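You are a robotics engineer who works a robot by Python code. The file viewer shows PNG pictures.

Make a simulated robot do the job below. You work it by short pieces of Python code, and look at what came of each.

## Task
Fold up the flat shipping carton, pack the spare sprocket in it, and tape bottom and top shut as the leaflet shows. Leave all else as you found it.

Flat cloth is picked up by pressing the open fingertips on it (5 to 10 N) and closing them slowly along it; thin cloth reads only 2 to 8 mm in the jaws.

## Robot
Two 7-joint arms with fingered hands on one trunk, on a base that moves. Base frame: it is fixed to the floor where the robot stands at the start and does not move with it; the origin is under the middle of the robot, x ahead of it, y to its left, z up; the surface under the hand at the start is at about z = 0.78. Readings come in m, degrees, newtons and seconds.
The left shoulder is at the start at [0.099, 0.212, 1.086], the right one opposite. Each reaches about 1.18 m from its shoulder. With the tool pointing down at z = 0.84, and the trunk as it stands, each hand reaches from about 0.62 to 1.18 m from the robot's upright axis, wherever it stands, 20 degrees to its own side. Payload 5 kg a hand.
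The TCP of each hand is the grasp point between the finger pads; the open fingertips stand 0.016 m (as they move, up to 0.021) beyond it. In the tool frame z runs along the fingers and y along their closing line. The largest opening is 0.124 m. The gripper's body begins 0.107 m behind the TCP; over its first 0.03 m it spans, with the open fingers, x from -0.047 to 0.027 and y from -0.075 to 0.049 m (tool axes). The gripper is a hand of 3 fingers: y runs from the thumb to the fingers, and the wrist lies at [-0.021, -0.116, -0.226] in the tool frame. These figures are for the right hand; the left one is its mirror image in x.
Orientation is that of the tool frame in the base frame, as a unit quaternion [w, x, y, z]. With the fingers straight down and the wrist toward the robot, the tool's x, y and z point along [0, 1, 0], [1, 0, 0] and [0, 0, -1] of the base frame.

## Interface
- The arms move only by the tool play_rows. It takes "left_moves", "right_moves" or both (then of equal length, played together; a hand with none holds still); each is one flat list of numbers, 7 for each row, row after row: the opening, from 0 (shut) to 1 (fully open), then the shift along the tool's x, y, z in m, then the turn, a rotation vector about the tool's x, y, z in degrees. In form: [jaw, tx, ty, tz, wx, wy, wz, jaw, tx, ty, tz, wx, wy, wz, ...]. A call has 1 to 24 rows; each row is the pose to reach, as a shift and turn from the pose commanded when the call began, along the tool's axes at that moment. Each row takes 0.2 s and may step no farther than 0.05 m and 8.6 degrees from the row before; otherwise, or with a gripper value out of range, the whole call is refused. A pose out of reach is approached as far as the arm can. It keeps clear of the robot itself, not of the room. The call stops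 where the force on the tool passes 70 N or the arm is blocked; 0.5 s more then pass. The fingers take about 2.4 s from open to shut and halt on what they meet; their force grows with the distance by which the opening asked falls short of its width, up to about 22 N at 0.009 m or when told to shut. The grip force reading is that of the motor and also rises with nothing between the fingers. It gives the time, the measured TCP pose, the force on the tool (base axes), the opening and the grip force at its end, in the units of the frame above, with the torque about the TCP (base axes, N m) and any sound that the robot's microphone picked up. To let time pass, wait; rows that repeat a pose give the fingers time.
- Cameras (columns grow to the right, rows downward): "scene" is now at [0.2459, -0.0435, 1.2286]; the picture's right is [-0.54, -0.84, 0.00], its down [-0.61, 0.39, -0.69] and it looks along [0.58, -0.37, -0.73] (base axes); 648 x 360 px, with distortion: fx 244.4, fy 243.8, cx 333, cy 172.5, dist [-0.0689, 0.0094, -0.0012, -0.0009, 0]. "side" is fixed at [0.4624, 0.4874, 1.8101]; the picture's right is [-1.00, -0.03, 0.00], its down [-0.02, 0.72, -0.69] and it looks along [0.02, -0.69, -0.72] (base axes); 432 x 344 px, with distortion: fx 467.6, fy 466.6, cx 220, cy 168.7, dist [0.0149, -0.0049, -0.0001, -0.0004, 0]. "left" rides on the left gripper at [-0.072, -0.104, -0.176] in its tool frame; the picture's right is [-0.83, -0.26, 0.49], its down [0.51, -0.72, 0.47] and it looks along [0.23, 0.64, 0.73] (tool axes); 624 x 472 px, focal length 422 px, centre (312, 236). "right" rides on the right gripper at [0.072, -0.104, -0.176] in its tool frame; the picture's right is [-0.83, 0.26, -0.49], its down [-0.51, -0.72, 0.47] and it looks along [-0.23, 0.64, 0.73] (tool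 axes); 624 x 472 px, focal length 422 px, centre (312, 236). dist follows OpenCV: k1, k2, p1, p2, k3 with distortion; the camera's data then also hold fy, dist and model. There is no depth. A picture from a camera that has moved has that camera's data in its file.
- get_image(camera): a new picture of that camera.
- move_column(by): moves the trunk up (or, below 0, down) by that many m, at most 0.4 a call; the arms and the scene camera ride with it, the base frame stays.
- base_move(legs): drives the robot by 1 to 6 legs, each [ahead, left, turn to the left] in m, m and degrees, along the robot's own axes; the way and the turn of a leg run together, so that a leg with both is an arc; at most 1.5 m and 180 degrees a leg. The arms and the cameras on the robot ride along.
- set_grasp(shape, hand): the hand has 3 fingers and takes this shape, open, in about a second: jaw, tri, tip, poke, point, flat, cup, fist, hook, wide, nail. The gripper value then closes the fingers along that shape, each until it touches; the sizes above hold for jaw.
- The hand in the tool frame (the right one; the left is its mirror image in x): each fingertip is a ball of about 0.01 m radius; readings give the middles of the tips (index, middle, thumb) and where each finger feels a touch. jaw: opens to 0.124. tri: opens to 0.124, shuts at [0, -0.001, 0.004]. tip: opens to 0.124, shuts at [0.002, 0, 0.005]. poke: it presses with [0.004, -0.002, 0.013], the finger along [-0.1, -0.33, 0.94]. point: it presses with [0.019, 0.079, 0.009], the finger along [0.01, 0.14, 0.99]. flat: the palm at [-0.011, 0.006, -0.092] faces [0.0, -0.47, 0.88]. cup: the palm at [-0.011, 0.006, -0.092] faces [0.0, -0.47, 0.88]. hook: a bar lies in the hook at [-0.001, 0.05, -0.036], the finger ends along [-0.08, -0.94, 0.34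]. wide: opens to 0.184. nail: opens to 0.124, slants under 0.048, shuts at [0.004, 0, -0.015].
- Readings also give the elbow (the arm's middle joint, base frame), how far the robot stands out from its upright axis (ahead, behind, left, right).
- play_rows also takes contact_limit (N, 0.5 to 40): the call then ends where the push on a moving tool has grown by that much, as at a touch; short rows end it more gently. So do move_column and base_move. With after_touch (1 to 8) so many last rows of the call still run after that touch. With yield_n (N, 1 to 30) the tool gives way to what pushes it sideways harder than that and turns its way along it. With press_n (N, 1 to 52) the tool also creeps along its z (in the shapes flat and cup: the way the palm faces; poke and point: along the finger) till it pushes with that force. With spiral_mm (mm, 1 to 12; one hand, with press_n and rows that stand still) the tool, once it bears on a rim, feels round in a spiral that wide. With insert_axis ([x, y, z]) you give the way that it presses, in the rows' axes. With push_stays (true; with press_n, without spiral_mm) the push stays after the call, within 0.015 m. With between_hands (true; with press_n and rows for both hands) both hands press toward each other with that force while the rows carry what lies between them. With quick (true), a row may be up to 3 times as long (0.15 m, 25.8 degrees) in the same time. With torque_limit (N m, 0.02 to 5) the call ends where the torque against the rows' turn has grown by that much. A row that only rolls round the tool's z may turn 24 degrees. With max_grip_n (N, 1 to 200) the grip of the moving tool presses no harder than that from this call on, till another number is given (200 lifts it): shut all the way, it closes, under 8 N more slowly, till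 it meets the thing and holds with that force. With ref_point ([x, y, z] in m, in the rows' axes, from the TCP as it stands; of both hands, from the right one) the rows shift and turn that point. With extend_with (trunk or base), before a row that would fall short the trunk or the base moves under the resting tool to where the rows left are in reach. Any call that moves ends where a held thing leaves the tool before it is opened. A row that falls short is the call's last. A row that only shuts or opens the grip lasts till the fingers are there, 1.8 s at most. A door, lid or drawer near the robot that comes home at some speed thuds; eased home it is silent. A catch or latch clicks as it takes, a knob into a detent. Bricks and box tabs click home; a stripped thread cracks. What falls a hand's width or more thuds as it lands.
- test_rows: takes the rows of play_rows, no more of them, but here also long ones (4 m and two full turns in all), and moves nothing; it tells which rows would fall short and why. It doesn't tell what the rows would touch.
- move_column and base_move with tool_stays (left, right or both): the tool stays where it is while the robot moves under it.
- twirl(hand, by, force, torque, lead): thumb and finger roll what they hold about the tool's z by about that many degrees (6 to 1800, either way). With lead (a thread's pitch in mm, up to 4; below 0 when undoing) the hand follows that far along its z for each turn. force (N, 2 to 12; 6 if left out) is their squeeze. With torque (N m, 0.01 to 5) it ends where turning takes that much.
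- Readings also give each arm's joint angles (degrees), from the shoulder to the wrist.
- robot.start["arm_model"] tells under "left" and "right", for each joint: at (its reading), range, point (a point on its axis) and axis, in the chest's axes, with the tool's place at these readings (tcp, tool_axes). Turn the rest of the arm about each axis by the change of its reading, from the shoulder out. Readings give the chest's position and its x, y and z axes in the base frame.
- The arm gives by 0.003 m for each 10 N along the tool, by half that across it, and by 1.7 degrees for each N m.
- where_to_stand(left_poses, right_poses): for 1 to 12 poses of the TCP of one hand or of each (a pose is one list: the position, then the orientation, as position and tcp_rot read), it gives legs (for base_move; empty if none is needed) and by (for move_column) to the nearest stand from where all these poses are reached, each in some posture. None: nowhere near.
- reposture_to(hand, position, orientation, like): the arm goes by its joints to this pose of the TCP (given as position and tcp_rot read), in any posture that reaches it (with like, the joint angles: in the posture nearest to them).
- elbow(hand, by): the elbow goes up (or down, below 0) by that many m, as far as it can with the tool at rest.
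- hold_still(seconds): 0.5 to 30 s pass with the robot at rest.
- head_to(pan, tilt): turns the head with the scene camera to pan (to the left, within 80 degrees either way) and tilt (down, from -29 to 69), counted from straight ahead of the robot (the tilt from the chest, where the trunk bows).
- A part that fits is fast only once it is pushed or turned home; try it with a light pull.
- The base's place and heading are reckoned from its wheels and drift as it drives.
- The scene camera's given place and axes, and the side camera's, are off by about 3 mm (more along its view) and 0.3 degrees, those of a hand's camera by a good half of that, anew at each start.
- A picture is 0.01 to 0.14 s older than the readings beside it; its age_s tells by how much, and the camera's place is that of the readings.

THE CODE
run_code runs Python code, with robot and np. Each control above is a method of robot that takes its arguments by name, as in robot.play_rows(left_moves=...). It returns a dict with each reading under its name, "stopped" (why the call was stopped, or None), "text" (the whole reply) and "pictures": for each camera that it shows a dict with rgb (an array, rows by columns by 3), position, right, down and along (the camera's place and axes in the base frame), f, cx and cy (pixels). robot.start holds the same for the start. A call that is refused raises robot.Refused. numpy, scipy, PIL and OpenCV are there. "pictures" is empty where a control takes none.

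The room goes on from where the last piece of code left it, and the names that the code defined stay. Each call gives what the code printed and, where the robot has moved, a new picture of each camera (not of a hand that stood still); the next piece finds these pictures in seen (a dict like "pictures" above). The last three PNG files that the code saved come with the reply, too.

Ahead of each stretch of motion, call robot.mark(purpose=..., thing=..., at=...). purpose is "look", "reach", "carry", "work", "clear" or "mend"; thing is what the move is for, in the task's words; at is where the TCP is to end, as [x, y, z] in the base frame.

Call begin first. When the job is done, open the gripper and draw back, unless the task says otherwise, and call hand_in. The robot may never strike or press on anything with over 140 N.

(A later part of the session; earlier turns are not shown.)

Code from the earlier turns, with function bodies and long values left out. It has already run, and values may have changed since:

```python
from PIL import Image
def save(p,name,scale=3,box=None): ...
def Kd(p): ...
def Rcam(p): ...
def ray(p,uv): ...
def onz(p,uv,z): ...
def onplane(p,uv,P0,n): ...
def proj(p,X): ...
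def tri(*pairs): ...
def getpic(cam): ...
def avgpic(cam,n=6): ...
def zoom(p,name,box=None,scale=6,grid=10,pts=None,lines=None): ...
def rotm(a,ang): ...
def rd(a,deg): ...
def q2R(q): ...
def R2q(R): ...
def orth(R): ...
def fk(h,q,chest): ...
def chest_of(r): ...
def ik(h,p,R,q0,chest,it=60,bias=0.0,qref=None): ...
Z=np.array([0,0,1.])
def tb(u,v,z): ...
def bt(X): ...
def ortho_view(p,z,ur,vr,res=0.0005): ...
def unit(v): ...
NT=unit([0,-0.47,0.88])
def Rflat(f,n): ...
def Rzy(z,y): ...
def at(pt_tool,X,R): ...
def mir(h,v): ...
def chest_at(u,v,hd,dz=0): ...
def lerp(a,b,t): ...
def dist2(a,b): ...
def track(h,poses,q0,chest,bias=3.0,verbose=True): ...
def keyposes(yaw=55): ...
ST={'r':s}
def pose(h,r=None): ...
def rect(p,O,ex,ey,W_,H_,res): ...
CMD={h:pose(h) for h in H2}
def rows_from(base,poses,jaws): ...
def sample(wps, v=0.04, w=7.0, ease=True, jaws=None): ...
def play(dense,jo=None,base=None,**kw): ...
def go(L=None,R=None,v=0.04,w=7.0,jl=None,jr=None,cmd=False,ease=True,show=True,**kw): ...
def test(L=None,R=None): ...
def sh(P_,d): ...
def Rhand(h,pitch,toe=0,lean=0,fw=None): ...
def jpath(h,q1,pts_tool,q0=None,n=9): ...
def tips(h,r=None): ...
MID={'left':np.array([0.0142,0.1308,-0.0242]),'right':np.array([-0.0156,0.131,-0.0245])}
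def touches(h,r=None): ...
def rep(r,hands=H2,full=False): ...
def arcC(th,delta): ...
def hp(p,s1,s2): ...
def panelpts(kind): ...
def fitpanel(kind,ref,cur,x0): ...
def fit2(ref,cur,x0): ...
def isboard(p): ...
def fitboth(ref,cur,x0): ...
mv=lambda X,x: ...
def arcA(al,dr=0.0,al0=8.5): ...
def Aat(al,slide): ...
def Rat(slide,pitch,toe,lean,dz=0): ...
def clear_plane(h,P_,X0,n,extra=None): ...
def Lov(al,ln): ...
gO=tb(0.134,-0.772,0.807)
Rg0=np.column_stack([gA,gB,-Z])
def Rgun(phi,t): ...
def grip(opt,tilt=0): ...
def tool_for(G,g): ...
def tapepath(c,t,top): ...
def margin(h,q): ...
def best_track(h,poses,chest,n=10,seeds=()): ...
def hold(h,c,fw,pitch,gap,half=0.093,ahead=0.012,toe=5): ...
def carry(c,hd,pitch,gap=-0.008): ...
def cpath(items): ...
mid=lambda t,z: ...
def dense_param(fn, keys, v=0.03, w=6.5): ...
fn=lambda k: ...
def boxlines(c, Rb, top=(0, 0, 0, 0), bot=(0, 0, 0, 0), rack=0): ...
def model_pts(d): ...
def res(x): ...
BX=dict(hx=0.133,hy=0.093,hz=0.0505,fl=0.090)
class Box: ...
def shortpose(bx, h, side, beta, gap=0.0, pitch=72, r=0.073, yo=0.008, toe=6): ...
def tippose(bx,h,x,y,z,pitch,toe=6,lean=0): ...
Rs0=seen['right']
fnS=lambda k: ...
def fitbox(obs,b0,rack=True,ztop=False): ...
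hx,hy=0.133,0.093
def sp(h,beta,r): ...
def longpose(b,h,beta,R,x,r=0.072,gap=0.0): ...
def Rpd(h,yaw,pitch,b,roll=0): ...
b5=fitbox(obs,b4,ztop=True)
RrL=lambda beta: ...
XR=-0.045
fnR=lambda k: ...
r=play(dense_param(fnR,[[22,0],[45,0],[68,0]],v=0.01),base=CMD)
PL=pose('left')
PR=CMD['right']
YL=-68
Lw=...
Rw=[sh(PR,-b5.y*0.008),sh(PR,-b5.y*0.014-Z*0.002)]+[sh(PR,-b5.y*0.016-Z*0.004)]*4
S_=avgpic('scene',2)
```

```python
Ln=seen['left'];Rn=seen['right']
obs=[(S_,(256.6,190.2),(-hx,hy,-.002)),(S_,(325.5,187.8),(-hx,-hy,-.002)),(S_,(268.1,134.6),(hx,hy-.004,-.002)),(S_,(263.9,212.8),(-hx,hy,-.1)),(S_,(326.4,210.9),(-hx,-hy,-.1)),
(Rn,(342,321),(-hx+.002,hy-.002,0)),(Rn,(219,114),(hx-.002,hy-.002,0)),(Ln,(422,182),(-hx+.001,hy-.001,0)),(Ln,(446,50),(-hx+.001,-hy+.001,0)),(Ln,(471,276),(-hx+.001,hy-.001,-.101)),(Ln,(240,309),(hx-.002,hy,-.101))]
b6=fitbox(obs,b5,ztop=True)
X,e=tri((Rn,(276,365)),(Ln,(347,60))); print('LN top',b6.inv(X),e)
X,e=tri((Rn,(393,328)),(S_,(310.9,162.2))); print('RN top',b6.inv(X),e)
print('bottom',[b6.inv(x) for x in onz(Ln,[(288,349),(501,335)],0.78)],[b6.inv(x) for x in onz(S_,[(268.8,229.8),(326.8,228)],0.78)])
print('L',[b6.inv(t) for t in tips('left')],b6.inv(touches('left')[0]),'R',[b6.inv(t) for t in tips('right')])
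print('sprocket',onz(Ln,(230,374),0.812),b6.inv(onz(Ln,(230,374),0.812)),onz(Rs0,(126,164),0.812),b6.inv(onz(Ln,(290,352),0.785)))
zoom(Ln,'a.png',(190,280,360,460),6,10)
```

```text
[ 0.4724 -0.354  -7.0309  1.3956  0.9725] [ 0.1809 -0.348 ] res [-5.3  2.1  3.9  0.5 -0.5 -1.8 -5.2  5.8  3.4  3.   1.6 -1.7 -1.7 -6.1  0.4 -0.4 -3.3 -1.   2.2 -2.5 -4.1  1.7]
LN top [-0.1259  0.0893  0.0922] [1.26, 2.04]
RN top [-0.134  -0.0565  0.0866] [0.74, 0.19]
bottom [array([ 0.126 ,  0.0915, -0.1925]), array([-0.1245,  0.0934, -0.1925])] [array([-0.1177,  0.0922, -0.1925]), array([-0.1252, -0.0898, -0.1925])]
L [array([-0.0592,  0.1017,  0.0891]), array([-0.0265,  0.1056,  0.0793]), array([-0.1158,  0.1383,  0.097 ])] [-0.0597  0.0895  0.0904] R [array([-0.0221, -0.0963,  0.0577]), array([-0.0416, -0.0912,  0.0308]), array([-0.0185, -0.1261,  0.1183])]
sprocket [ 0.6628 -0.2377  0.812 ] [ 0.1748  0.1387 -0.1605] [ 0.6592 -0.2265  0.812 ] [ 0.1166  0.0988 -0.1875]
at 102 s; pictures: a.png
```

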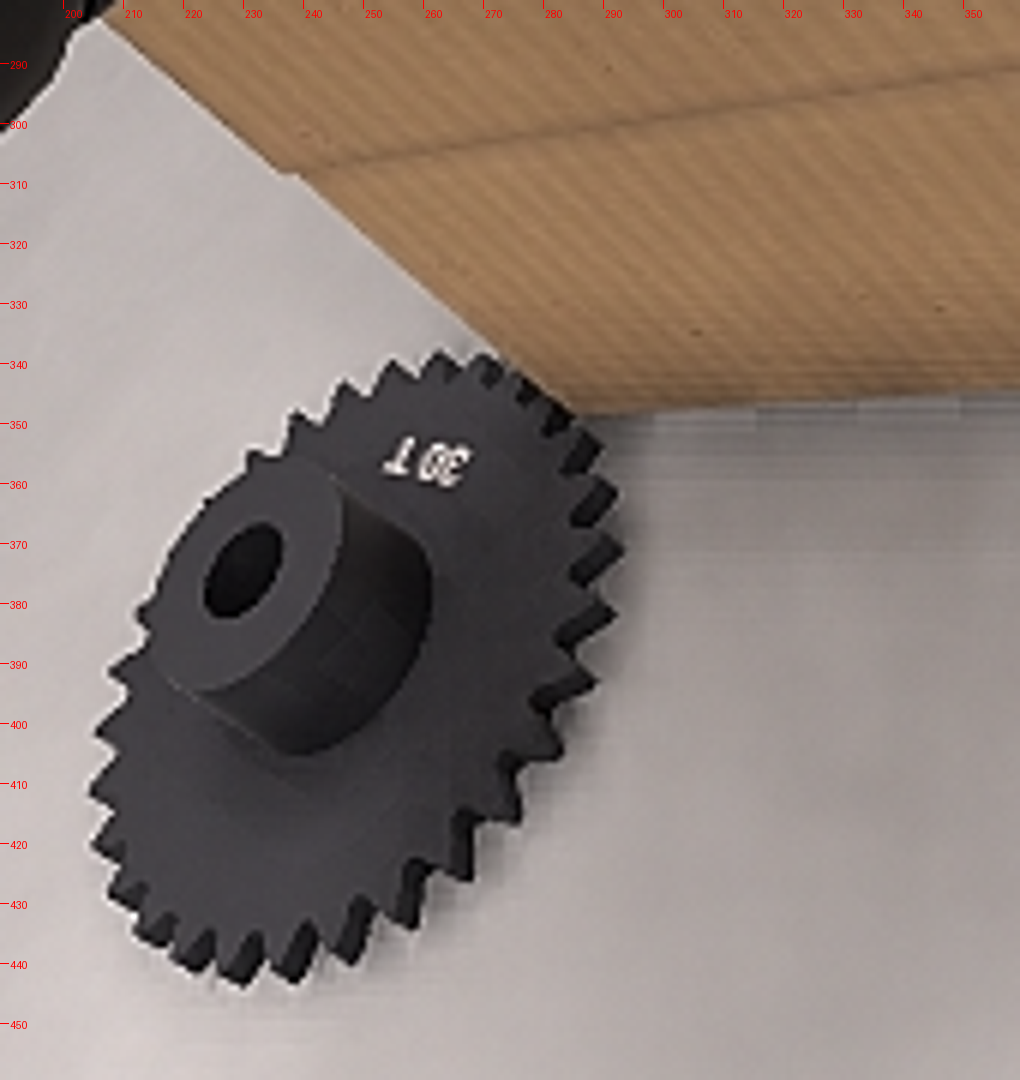

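```python
ch=chest_of(ST['r']); g=grip(2)
ps=[tool_for((gO,Rg0),g),tool_for((gO+Z*0.1,Rg0),g)]+[tool_for(G,g) for G in tapepath(b6.c,-b6.x,0.975)]
res=best_track('right',ps,ch,4,seeds=[[69,2,2,62,-39,-109,88],[90,31,-72,62,41,-108,128],ST['r']['right_joint angles']])
for x in res[:3]: print(x[0],x[1]); print(np.array(x[2]))
```

```text
0.0 -4
[[  70   -2    9   61  -46 -106   85]
 [  75   -4   13   67  -54 -111   76]
 [  85   -4  -10   58   68  -56   47]
 [  80   -2  -15   55   76  -50   38]
 [  78    1  -17   66   78  -48   38]
 [  53   12  -22  108   86  -33   19]
 [  25    8  -17  128  111  -43  -35]
 [  18    4  -13  117  121  -60  -62]
 [  38   20  -27  124   78  -26   29]]
0.0 -4
[[  93   31  -77   61   45 -106  130]
 [ 101   35  -82   67   52 -111  131]
 [  93   12  -44   58   99  -37   50]
 [  85    9  -39   55  100  -37   39]
 [  84   12  -38   66   97  -34   39]
 [  58   21  -32  108   93  -22   19]
 [  26   10  -18  128  112  -41  -37]
 [  18    4  -14  117  122  -60  -63]
 [  38   21  -27  124   78  -25   29]]
0.134 -11
[[ 102   32  -97   61 -119   99  -45]
 [ 112   35 -102   67 -113  103  -44]
 [  97   15  -55   58  -70   32 -132]
 [  88   12  -48   55  -70   33 -143]
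 [  87   15  -46   66  -75   29 -143]
 [  59   22  -33  108  -85   21 -161]
 [  66   48  -71  128 -129  -28 -142]
 [  65   46  -82  117 -143  -45 -144]
 [  47   33  -40  124 -107   10 -138]]
at 102 s; pictures: none, as the robot has not moved
```

```python
b6.top=0.9715
RrL=lambda beta:Rhand('right',55,18+beta*0.15,0,b6.x)
RlL=lambda beta:Rpd('left',-66,18-beta*0.1,b6)
XL_=-0.025
lp=lambda beta,gap=0.0,r=0.072:longpose(b6,'left',beta,RlL(beta),XL_,r,gap)
rp=lambda beta,gap=0.0,r=0.039:longpose(b6,'right',beta,RrL(beta),0.0,r,gap)
robot.mark(purpose='mend',thing='carton: set both hands on the long flaps',at=[float(x) for x in lp(0)[0]])
PL=pose('left')
go(L=[sh(PL,Z*0.014),sh(PL,Z*0.012+b6.y*0.012),lp(0,0.014,0.078),lp(0,0.001)],R=[pose('right'),rp(22,0.01),rp(22,0.006),rp(22,0.001)],v=0.012)
robot.mark(purpose='work',thing='carton: fold the bottom long flaps',at=[float(x) for x in rp(66)[0]])
fn2=lambda k:{'left':lp(k[0],k[1]),'right':rp(k[2],k[3])}
r=play(dense_param(fn2,[[0,0.001,22,0.001],[2,-0.002,45,-0.003],[4,-0.003,66,-0.005]],v=0.005),base=CMD); rep(r)
def relb(b,h): return 'tips',np.round([b.inv(t) for t in tips(h)[:2]],4).tolist(),'touch',[None if t is None else np.round(b.inv(t),4).tolist() for t in (touches(h) or [])]
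print(*relb(b6,'left')); print(*relb(b6,'right'))
S_=avgpic('scene',2); zoom(S_,'a.png',(230,95,360,245),6,10,lines=boxlines(b6.P(0,0,-0.0505),rd(Z,b6.hd),top=(90,90,4,65)))
```

```text
l t=105.4 p [0.4092, -0.1341, 1.0022] F [-2.6, -0.8, 22.5] M [-2.83, -0.49, -0.29] w 0.0004 g 0.0 q [ 63  67 -33 106 104 -61 -39]
   touch [array([ 0.4242, -0.2573,  1.0623]), None, None]
r t=105.4 p [0.4067, -0.396, 1.1255] F [-0.9, 0.1, -0.5] M [0.01, 0.01, -0.02] w 0.119 g 0.1 q [ 67  23 -28 111  66 -79 121]
l t=107.2 p [0.4084, -0.1414, 1.0043] F [-2.4, 9.1, 23.5] M [-3.21, -0.55, 0.01] w 0.1191 g 0.2 q [ 62  67 -33 106 103 -59 -38]
   touch [array([ 0.427 , -0.2593,  1.061 ]), array([ 0.4577, -0.2626,  1.0569]), None]
r t=107.2 p [0.4061, -0.3865, 1.1156] F [0.0, -13.1, 11.3] M [-1.88, -0.62, -0.87] w 0.119 g 0.1 q [ 65  22 -28 110  67 -76 118]
   touch [None, array([ 0.4711, -0.4239,  1.0026]), None]
tips [[-0.0589, 0.099, 0.0873], [-0.0249, 0.102, 0.0884]] touch [[-0.0566, 0.0884, 0.0895], [-0.0258, 0.0889, 0.0854], None]
tips [[0.0204, -0.0785, 0.06], [0.0077, -0.0766, 0.0334]] touch [None, [0.0073, -0.0696, 0.0311], None]
at 107 s; pictures: scene, right, left, side, a.png
```

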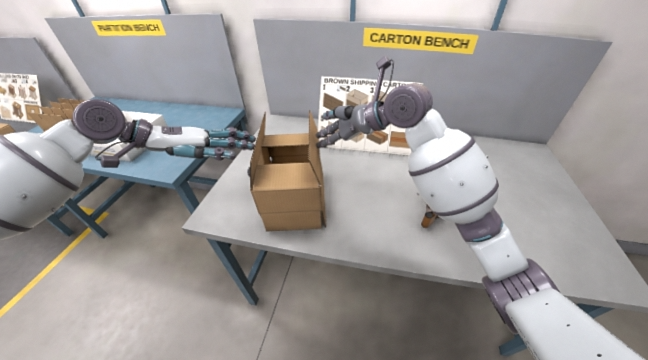

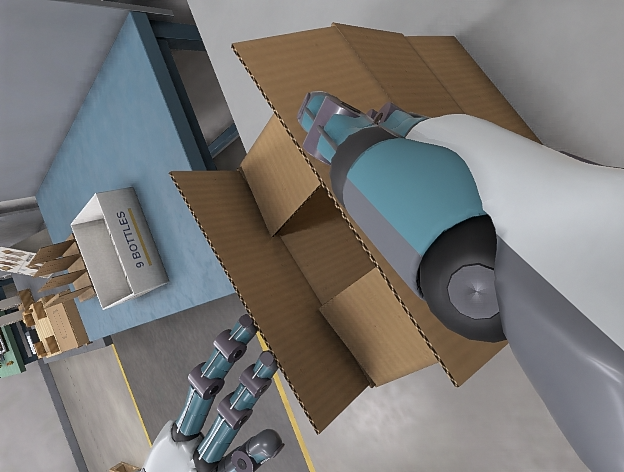

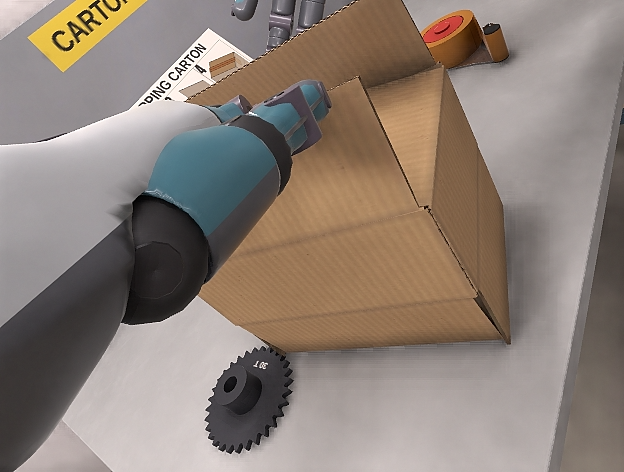

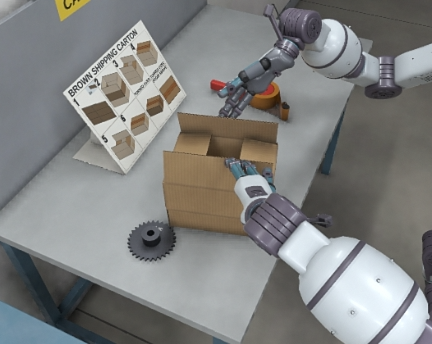

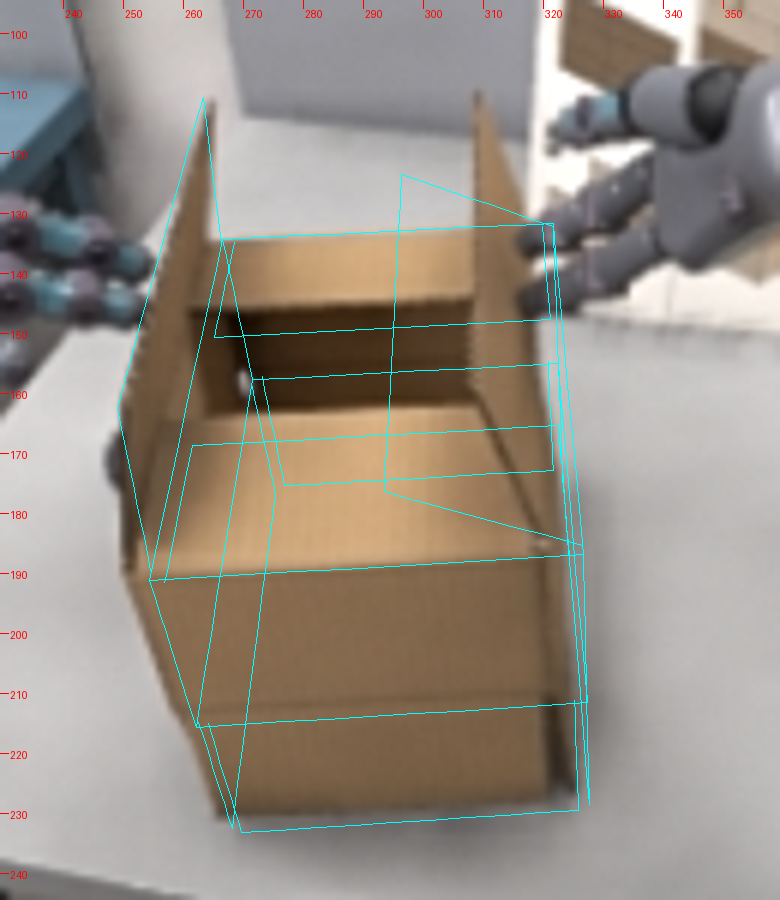

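```python
robot.mark(purpose='mend',thing='carton: unload the jammed flap',at=[float(x) for x in rp(22,0.03,0.06)[0]])
PLc=CMD['left']
go(L=[sh(PLc,Z*0.004+b6.y*0.004),sh(PLc,Z*0.02+b6.y*0.008),sh(PLc,Z*0.085+b6.y*0.006)],R=[rp(22,0.008),rp(22,0.028,0.045),rp(22,0.03,0.068)],v=0.016,cmd=True)
print(*relb(b6,'left')); print(*relb(b6,'right'))
S_=avgpic('scene',2); zoom(S_,'a.png',(230,95,360,245),7,10)
```

```text
l t=110.2 p [0.4111, -0.139, 1.0737] F [0.3, -0.3, -0.5] M [0.0, -0.02, -0.01] w 0.1191 g 0.1 q [ 73  66 -34 107 100 -71 -30]
r t=110.2 p [0.4048, -0.4121, 1.1636] F [0.2, 0.3, 0.5] M [0.02, 0.02, -0.01] w 0.119 g 0.1 q [ 70  24 -26 111  69 -82 123]
tips [[-0.0545, 0.0962, 0.1462], [-0.021, 0.0963, 0.1441]] touch []
tips [[0.0191, -0.1099, 0.1078], [0.0007, -0.1048, 0.0797]] touch []
at 110 s; pictures: scene, right, left, side, a.png
```

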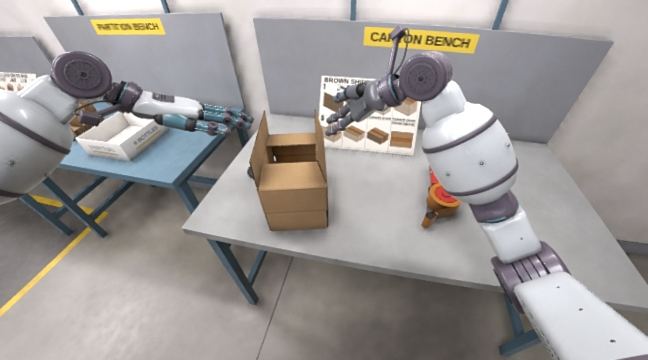

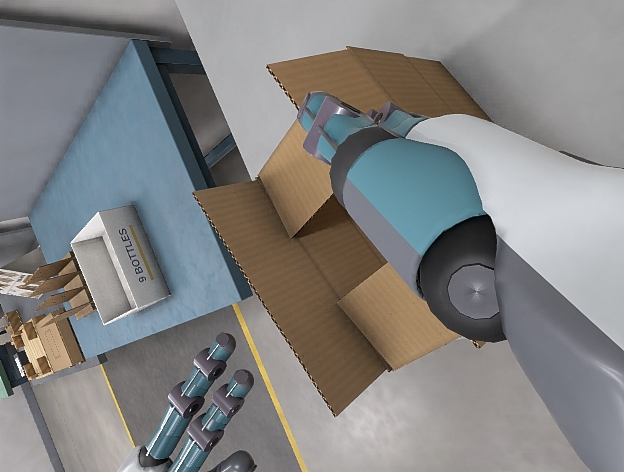

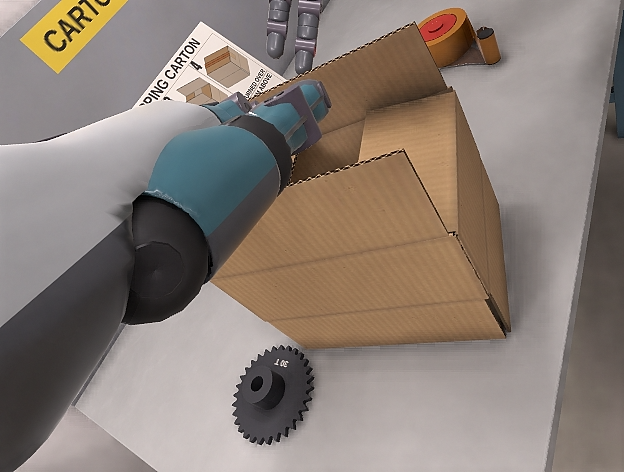

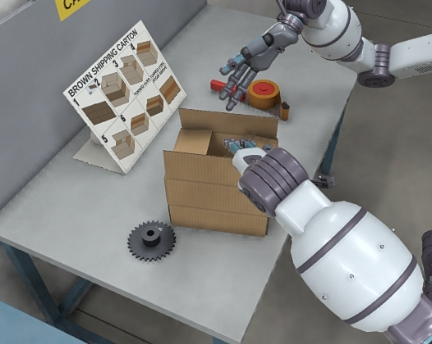

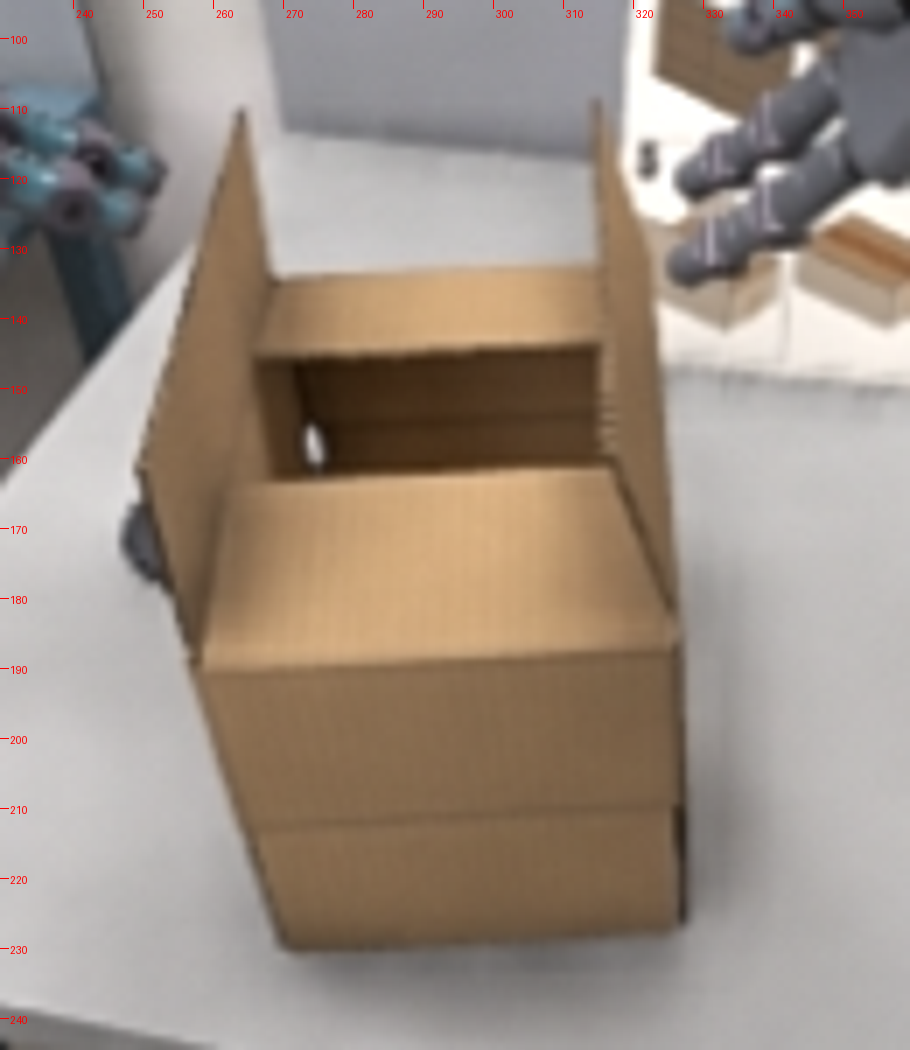

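```python
Ln=seen['left'];Rn=seen['right']
obs=[(S_,(257.3,190.0),(-hx,hy,-.002)),(S_,(326.3,186.6),(-hx,-hy,-.002)),(S_,(268.1,134.3),(hx,hy-.004,-.002)),(Rn,(392,370),(-hx+.002,hy-.002,0)),(Rn,(258,178),(hx-.002,hy-.002,0)),(Rn,(347,47),(hx,-hy,0)),(Ln,(452,234),(-hx+.001,hy-.001,0)),(Ln,(453,90),(-hx+.001,-hy+.001,0)),(Ln,(488,297),(-hx+.001,hy-.001,-.101))]
b7=fitbox(obs,b6,ztop=True); b7.top=0.971
print('LN',b7.inv(tri((Rn,(336,416)),(Ln,(404,150)))[0]),'RN',b7.inv(tri((Rn,(481,347)),(Ln,(415,22)))[0]))
RlL=lambda beta:Rpd('left',-66,18-beta*0.12,b7)
lp=lambda beta,gap=0.0,r=0.068:longpose(b7,'left',beta,RlL(beta),-0.025,r,gap)
Rb_=[tippose(b7,'right',0.03,-0.10,0.135,36,10),tippose(b7,'right',0.064,-0.045,0.14,15,2),tippose(b7,'right',0.07,-0.016,0.10,7,0),tippose(b7,'right',0.07,-0.018,0.05,5,0),tippose(b7,'right',0.07,-0.018,0.006,5,0)]
test([lp(0,0.012)]*5,Rb_)
robot.mark(purpose='work',thing='carton: hold the bottom short flaps down',at=[float(x) for x in Rb_[-1][0]])
go(R=Rb_,L=[sh(pose('left'),b7.y*0.02),sh(lp(0,0.025),Z*0.05),sh(lp(0,0.02),Z*0.015),lp(0,0.014),lp(0,0.012)],v=0.028)
go(R=tippose(b7,'right',0.07,-0.018,-0.007,5,0),v=0.004,ease=False)
print(*relb(b7,'left')); print(*relb(b7,'right'))
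```

```text
[ 0.4723 -0.3541 -6.47    1.4896  0.9712] [ 0.1808 -0.3481] res [-5.4  4.4  3.7  4.3 -1.5  0.7 -0.8 -2.4 -3.8 -2.4 -2.1 -3.3  2.   0.1 -0.4 -2.6 -0.1 -0.6]
LN [-0.1262  0.0909  0.0932] RN [-0.1296 -0.0685  0.0907]
every row is in reach
left fingertips at the last pose, as now bent (base frame): [[0.427, -0.232, 1.042], [0.461, -0.235, 1.039], [0.378, -0.192, 1.061]]
right fingertips at the last pose, as now bent (base frame): [[0.53, -0.377, 1.01], [0.54, -0.379, 0.978], [0.476, -0.373, 1.05]]
l t=113.4 p [0.409, -0.1207, 0.991] F [0.0, 0.9, 0.0] M [0.04, -0.03, 0.01] w 0.1191 g 0.1 q [ 62  68 -33 106 102 -62 -38]
r t=113.4 p [0.4462, -0.2849, 1.0013] F [-0.2, 0.9, 2.3] M [-0.22, -0.05, 0.05] w 0.119 g 0.0 q [ 49  13 -44 109 -11 -36 127]
   touch [None, array([ 0.5162, -0.3848,  0.9697]), None]
r t=114.6 p [0.4478, -0.2858, 0.9908] F [-1.1, 1.3, 7.4] M [-0.72, 0.34, -0.03] w 0.119 g 0.0 q [ 49  13 -44 108 -10 -36 126]
   touch [None, array([ 0.5435, -0.3796,  0.9593]), None]
tips [[-0.0587, 0.1168, 0.0685], [-0.0251, 0.1177, 0.0668]] touch []
tips [[0.0598, -0.0172, 0.0287], [0.0712, -0.0172, -0.0031]] touch [None, [0.0736, -0.0173, -0.0117], None]
at 115 s; pictures: scene, right, left, side
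```

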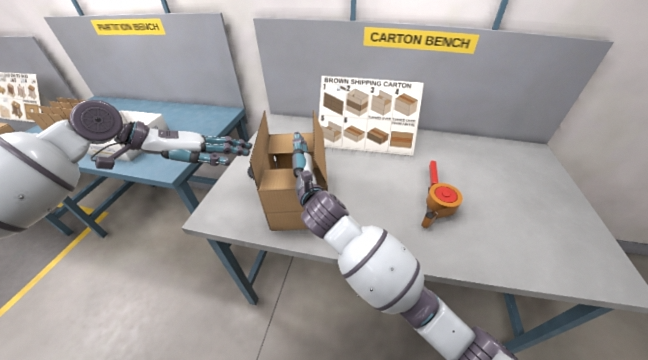

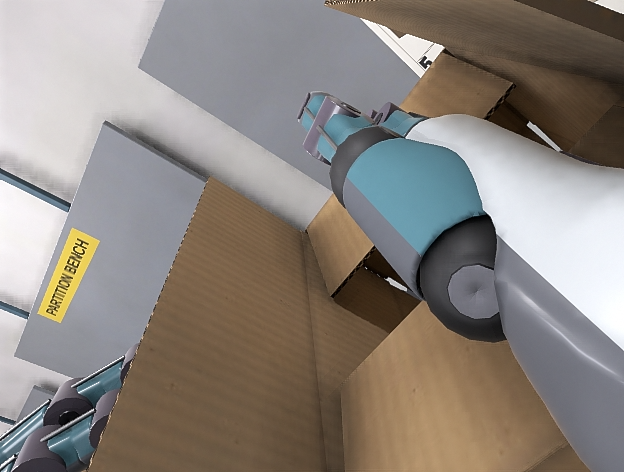

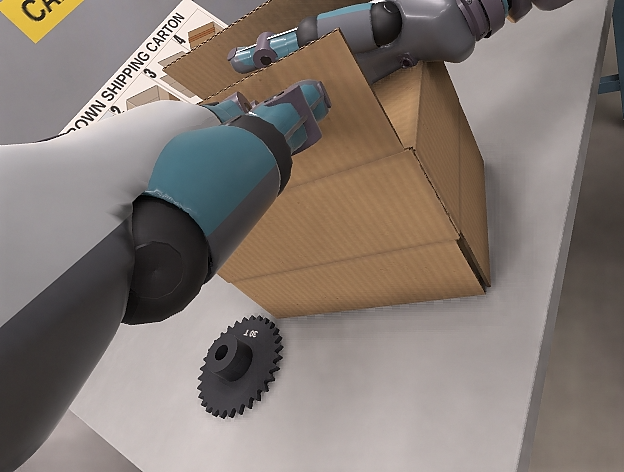

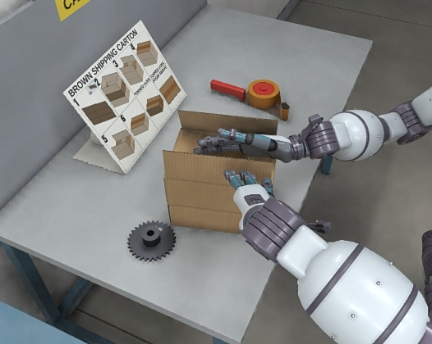

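```python
robot.mark(purpose='work',thing='carton: fold the bottom long flaps',at=[float(x) for x in lp(88)[0]])
PRh=sh(CMD['right'],-Z*0.003); PR0_=CMD['right']
fn3=lambda k:{'left':lp(k[0],k[1]),'right':lerp(PR0_,PRh,k[2])}
r=play(dense_param(fn3,[[0,0.012,0],[1,0.0,1],[25,-0.002,1],[55,-0.003,1]],v=0.009),base=CMD); rep(r)
print(*relb(b7,'left')); print(*relb(b7,'right'))
S_=avgpic('scene',2); zoom(S_,'a.png',(230,95,360,245),5,10,lines=boxlines(b7.P(0,0,-0.0505),rd(Z,b7.hd),top=(100,100,55,15)))
```

```text
l t=117.7 p [0.4029, -0.2, 0.96] F [0.0, 5.8, 3.9] M [-0.86, -0.1, 0.15] w 0.0001 g 0.0 q [ 59  63 -34 109  99 -51 -36]
   touch [array([ 0.4156, -0.3164,  1.0322]), array([ 0.4527, -0.3186,  1.0267]), None]
r t=117.7 p [0.4487, -0.2872, 0.9877] F [0.5, -2.7, 8.1] M [-0.77, 0.43, 0.23] w 0.119 g 0.1 q [ 49  14 -45 108 -10 -36 126]
   touch [None, array([ 0.5463, -0.382 ,  0.9553]), None]
tips [[-0.0592, 0.0416, 0.0584], [-0.0224, 0.045, 0.0534]] touch [[-0.0606, 0.0311, 0.0612], [-0.0235, 0.0331, 0.0557], None]
tips [[0.0615, -0.0178, 0.0254], [0.0715, -0.0175, -0.0069]] touch [None, [0.0767, -0.0194, -0.0157], None]
at 118 s; pictures: scene, right, left, side, a.png
```

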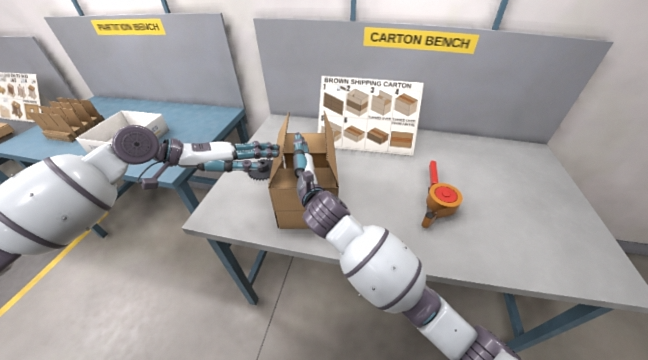

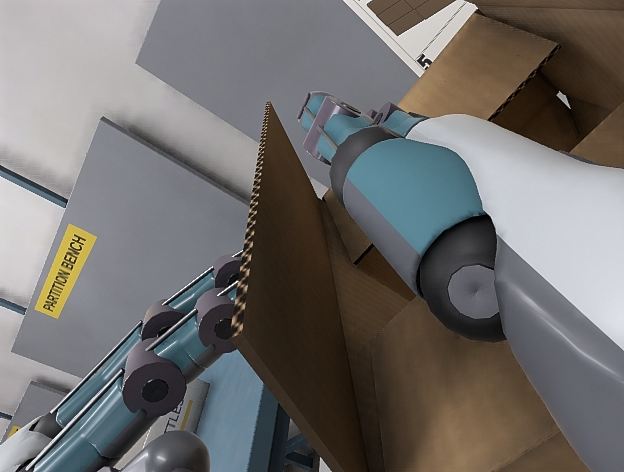

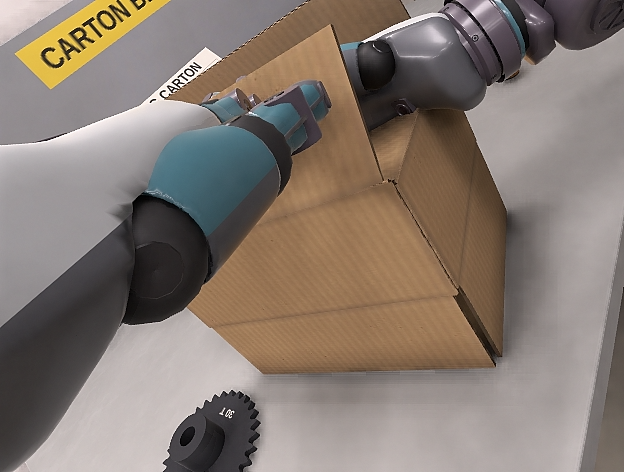

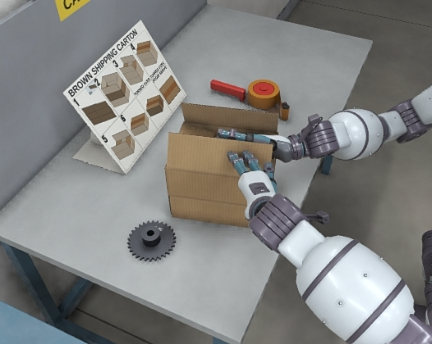

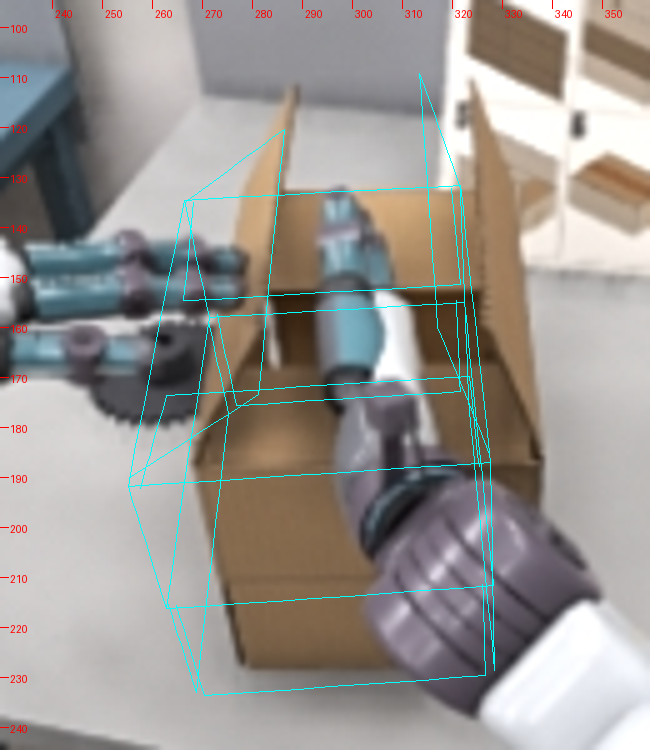

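```python
robot.mark(purpose='mend',thing='carton: take the left flap by its top edge',at=[float(x) for x in b7.P(-0.06,0.13,0.04)])
PL=CMD['left']; PR=CMD['right']
bt_=Box(b7.c-b7.y*0.031,-9,0.971)
RlE=Rpd('left',-66,8,bt_)
go(L=[sh(PL,b7.y*0.022+Z*0.016),at(MID['left'],bt_.P(-0.025,0.118,0.085),RlL(20)),at(MID['left'],bt_.P(-0.025,0.105,0.118),RlE),at(MID['left'],bt_.P(-0.025,0.078,0.118),RlE),at(MID['left'],bt_.P(-0.025,0.078,0.116),RlE)],
   R=[PR,sh(PR,Z*0.035),tippose(bt_,'right',0.07,-0.005,0.042,5,0),tippose(bt_,'right',0.07,-0.019,0.034,5,0),tippose(bt_,'right',0.07,-0.019,0.004,5,0)],v=0.02,cmd=True)
go(R=tippose(bt_,'right',0.07,-0.019,-0.008,5,0),v=0.004,ease=False)
S_=avgpic('scene',2); zoom(S_,'a.png',(240,95,370,245),7,10)
Ln=getpic('left'); Rn=getpic('right'); zoom(Ln,'b.png',(150,0,560,420),2.5,20)
```

```text
l t=120.2 p [0.4123, -0.1968, 1.0192] F [0.3, 0.1, 0.4] M [-0.02, 0.0, -0.02] w 0.1191 g 0.1 q [ 63  63 -32 107 104 -56 -38]
r t=120.2 p [0.4468, -0.3177, 1.0014] F [0.5, 0.5, 2.4] M [-0.22, -0.07, 0.02] w 0.119 g 0.1 q [ 48  15 -42 110 -11 -37 127]
   touch [None, array([ 0.5353, -0.4149,  0.9698]), None]
r t=121.5 p [0.4465, -0.3135, 0.9887] F [1.2, 0.5, 10.6] M [-0.99, 0.65, 0.24] w 0.119 g 0.0 q [ 48  15 -43 110 -10 -37 126]
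   touch [None, array([ 0.5403, -0.4182,  0.9574]), None]
at 122 s; pictures: scene, right, left, side, a.png, b.png
```

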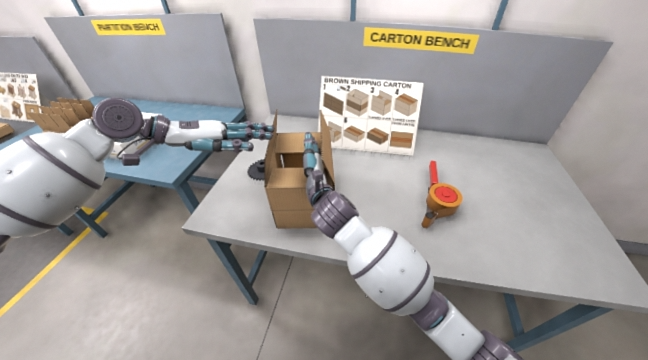

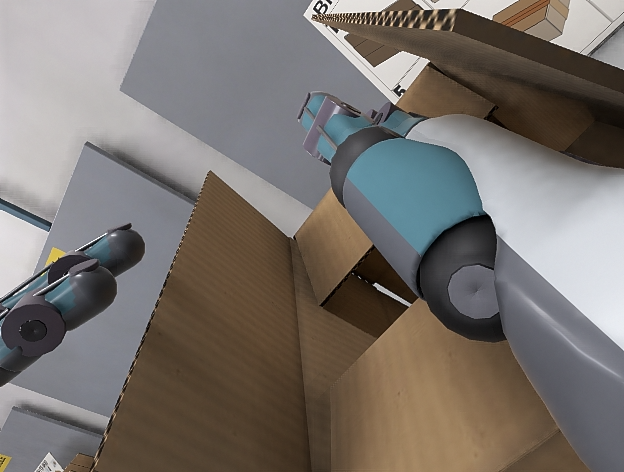

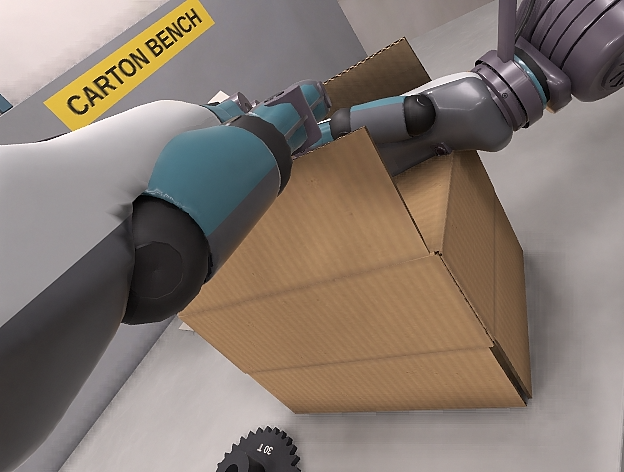

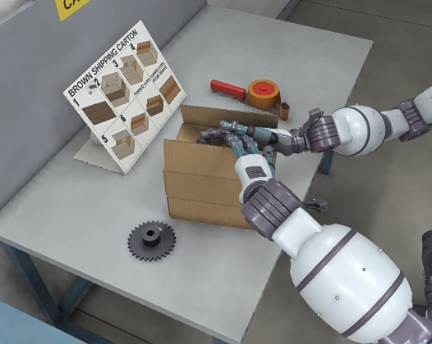

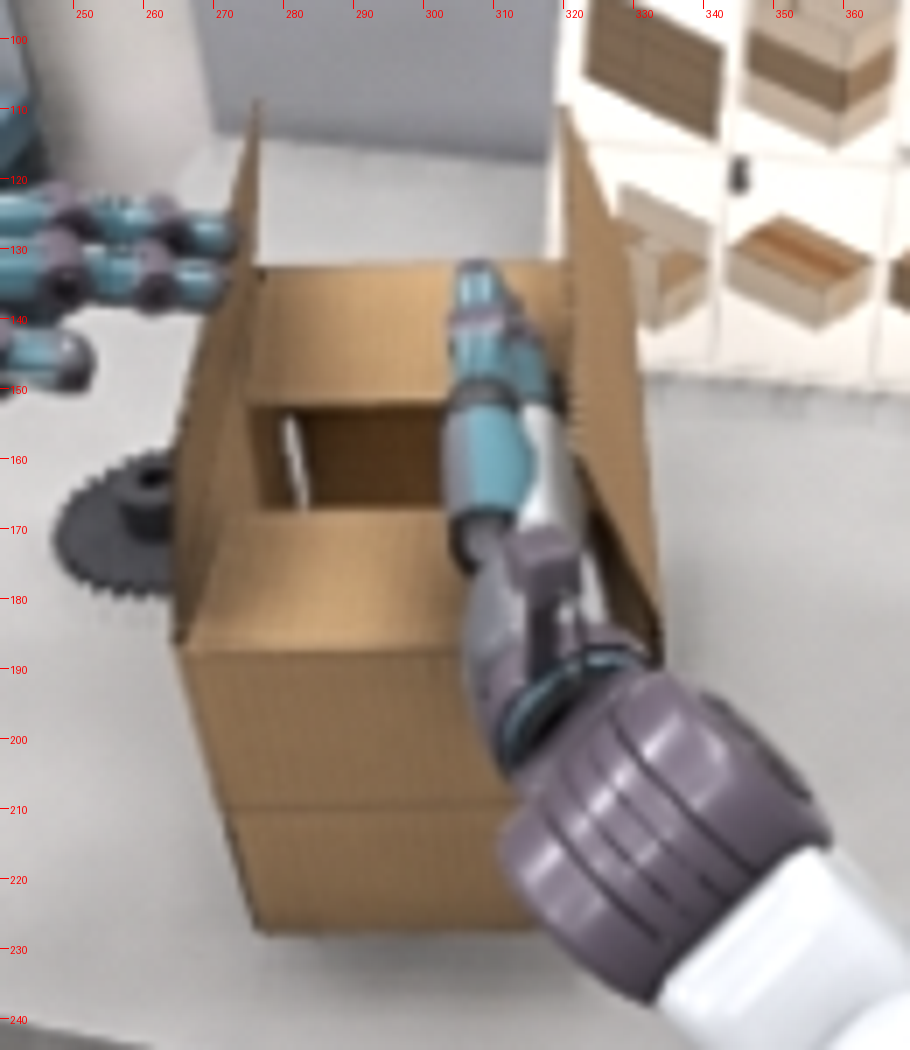

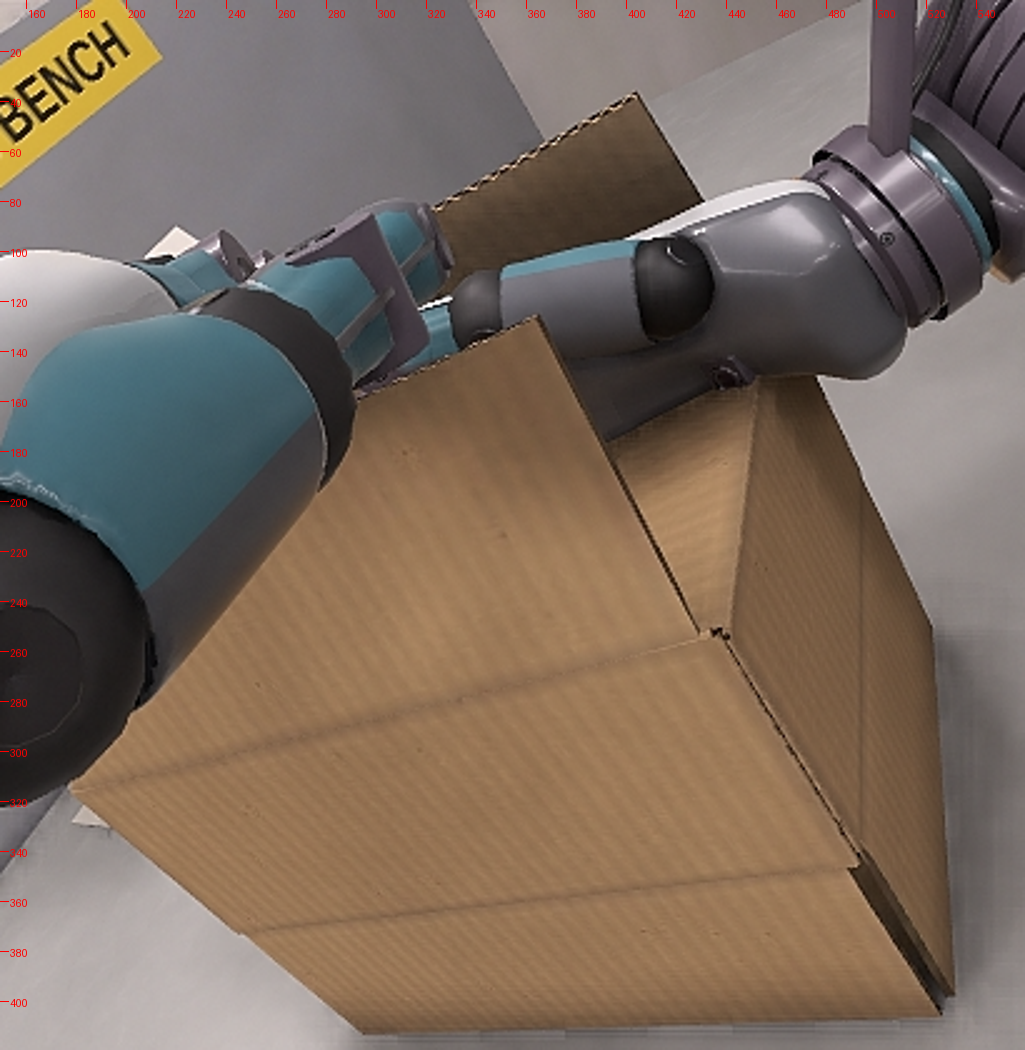

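```python
obs=[(S_,(264.8,187.1),(-hx,hy,-.002)),(S_,(334.2,186.6),(-hx,-hy,-.002)),(Ln,(439.1,254.3),(-hx+.003,hy,0)),(Ln,(177.5,315.5),(hx-.003,hy,0)),(Ln,(492.3,345.9),(-hx+.003,hy,-.103)),(Ln,(244.7,373.1),(hx-.003,hy,-.103)),(Rn,(293,238),(hx-.003,hy-.003,0)),(Rn,(430,63),(hx-.003,-hy+.003,0))]
b8=fitbox(obs,bt_,ztop=True)
print('LN',b8.inv(onplane(Ln,(364.3,125.9),b8.P(-0.127,0,0),b8.x)),'LF',b8.inv(onplane(Rn,(211,171),b8.P(0.127,0,0),b8.x)))
print(*relb(b8,'left')); print(*relb(b8,'right'))
```

```text
[ 0.4738 -0.3777 -7.8116  2.0019  0.9717] [ 0.1909 -0.3696] res [-3.   5.1  3.1  1.8 -3.4 -0.3  1.7  3.2 -0.7 -0.2  1.1  2.3 -1.3 -2.6 -2.7 -4.6]
LN [-0.127   0.082   0.0932] LF [0.127  0.0745 0.0889]
tips [[-0.0623, 0.0709, 0.116], [-0.028, 0.0713, 0.1149]] touch []
tips [[0.055, -0.0235, 0.0256], [0.0644, -0.0294, -0.0057]] touch [None, [0.0713, -0.031, -0.0143], None]
at 122 s; pictures: none, as the robot has not moved
```

```python
b8.top=0.971
RlE=Rpd('left',-66,8,b8)
def edgeL(b,beta,dz,inn=0.008,x=-0.028,R=None):
    t=np.radians(beta); return at(MID['left'],b.P(x,0.0915-0.0905*np.sin(t)-inn,0.0905*np.cos(t)+0.003*np.sin(t)+0.0085+dz),RlE if R is None else R)
robot.mark(purpose='work',thing='carton: fold the bottom long flaps',at=[float(x) for x in edgeL(b8,58,-0.007)[0]])
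fn4=lambda k:{'left':edgeL(b8,k[0],k[1])}
r=play(dense_param(fn4,[[8,0.016],[8,0.0],[10,-0.011],[20,-0.013],[38,-0.010],[58,-0.007]],v=0.009)); rep(r)
print(*relb(b8,'left')); print(*relb(b8,'right'))
S_=avgpic('scene',2); zoom(S_,'a.png',(240,95,370,245),5,10,lines=boxlines(b8.P(0,0,-0.0505),rd(Z,b8.hd),top=(100,100,58,15)))
```

```text
l t=124.6 p [0.4023, -0.2626, 0.9593] F [1.8, -0.4, 7.1] M [-0.49, -0.18, 0.03] w 0.1191 g 0.0 q [ 61  57 -37 109  96 -50 -35]
   touch [array([ 0.4095, -0.345 ,  1.0299]), array([ 0.4426, -0.3505,  1.0299]), None]
r t=124.6 p [0.4466, -0.3137, 0.9887] F [1.1, -0.2, 9.3] M [-0.84, 0.63, 0.25] w 0.119 g 0.1 q [ 48  15 -43 110 -10 -37 126]
   touch [None, array([ 0.5402, -0.4127,  0.9573]), None]
tips [[-0.0609, 0.0078, 0.0597], [-0.0267, 0.0058, 0.0603]] touch [[-0.0682, 0.0237, 0.0589], [-0.0346, 0.0228, 0.0589], None]
tips [[0.0552, -0.0236, 0.0263], [0.0653, -0.0252, -0.0058]] touch [None, [0.0705, -0.0256, -0.0137], None]
at 125 s; pictures: scene, left, side, a.png
```

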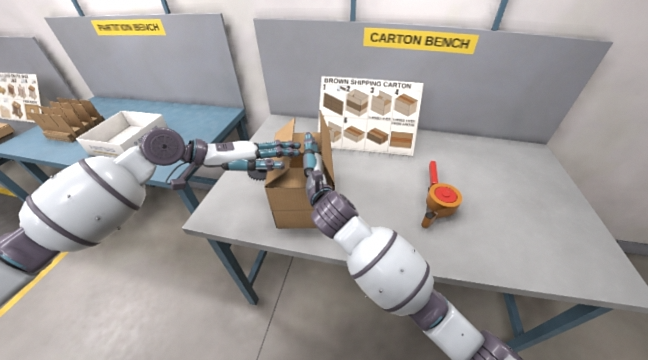

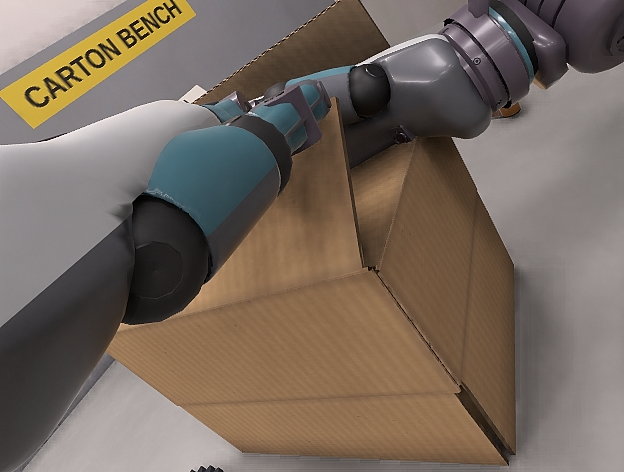

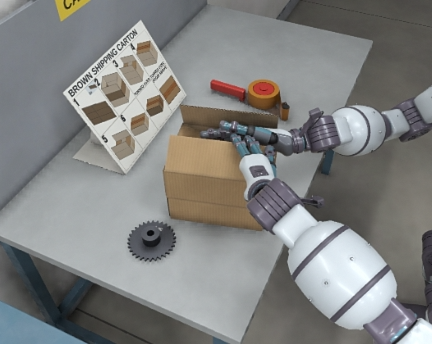

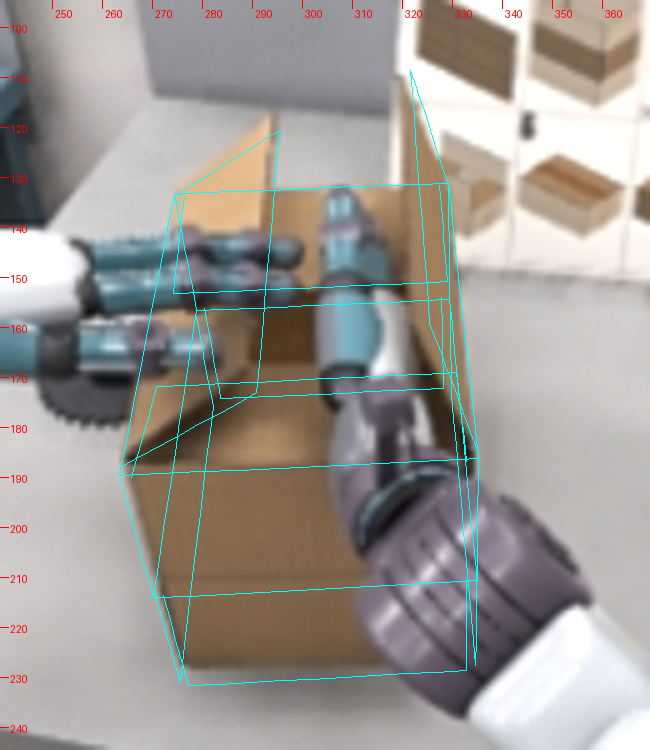

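```python
ps=avgpic('scene',4); pd_=avgpic('side',4); pl=avgpic('left',3); pr=avgpic('right',3)
Rb=np.column_stack([b8.x,b8.y,Z]); cb=b8.P(0,0,-BX['hz'])
print(BX)
Ls=boxlines(cb,Rb,top=(95,95,50,15),bot=None)
u=proj(ps,b8.P(0,0,0)); print(u)
zoom(ps,'a.png',(u[0]-130,u[1]-110,u[0]+130,u[1]+110),4,20,lines=Ls)
u=proj(pd_,b8.P(0,0,0)); print(u)
zoom(pd_,'b.png',(u[0]-90,u[1]-80,u[0]+90,u[1]+80),5,20,lines=Ls)
Image.fromarray(np.hstack([pl['rgb'],pr['rgb']])).save('c.png')
```

```text
{'hx': 0.133, 'hy': 0.093, 'hz': 0.0505, 'fl': 0.09}
[300.8081 156.2881]
[225.3603 150.4126]
at 125 s; pictures: a.png, b.png, c.png
```

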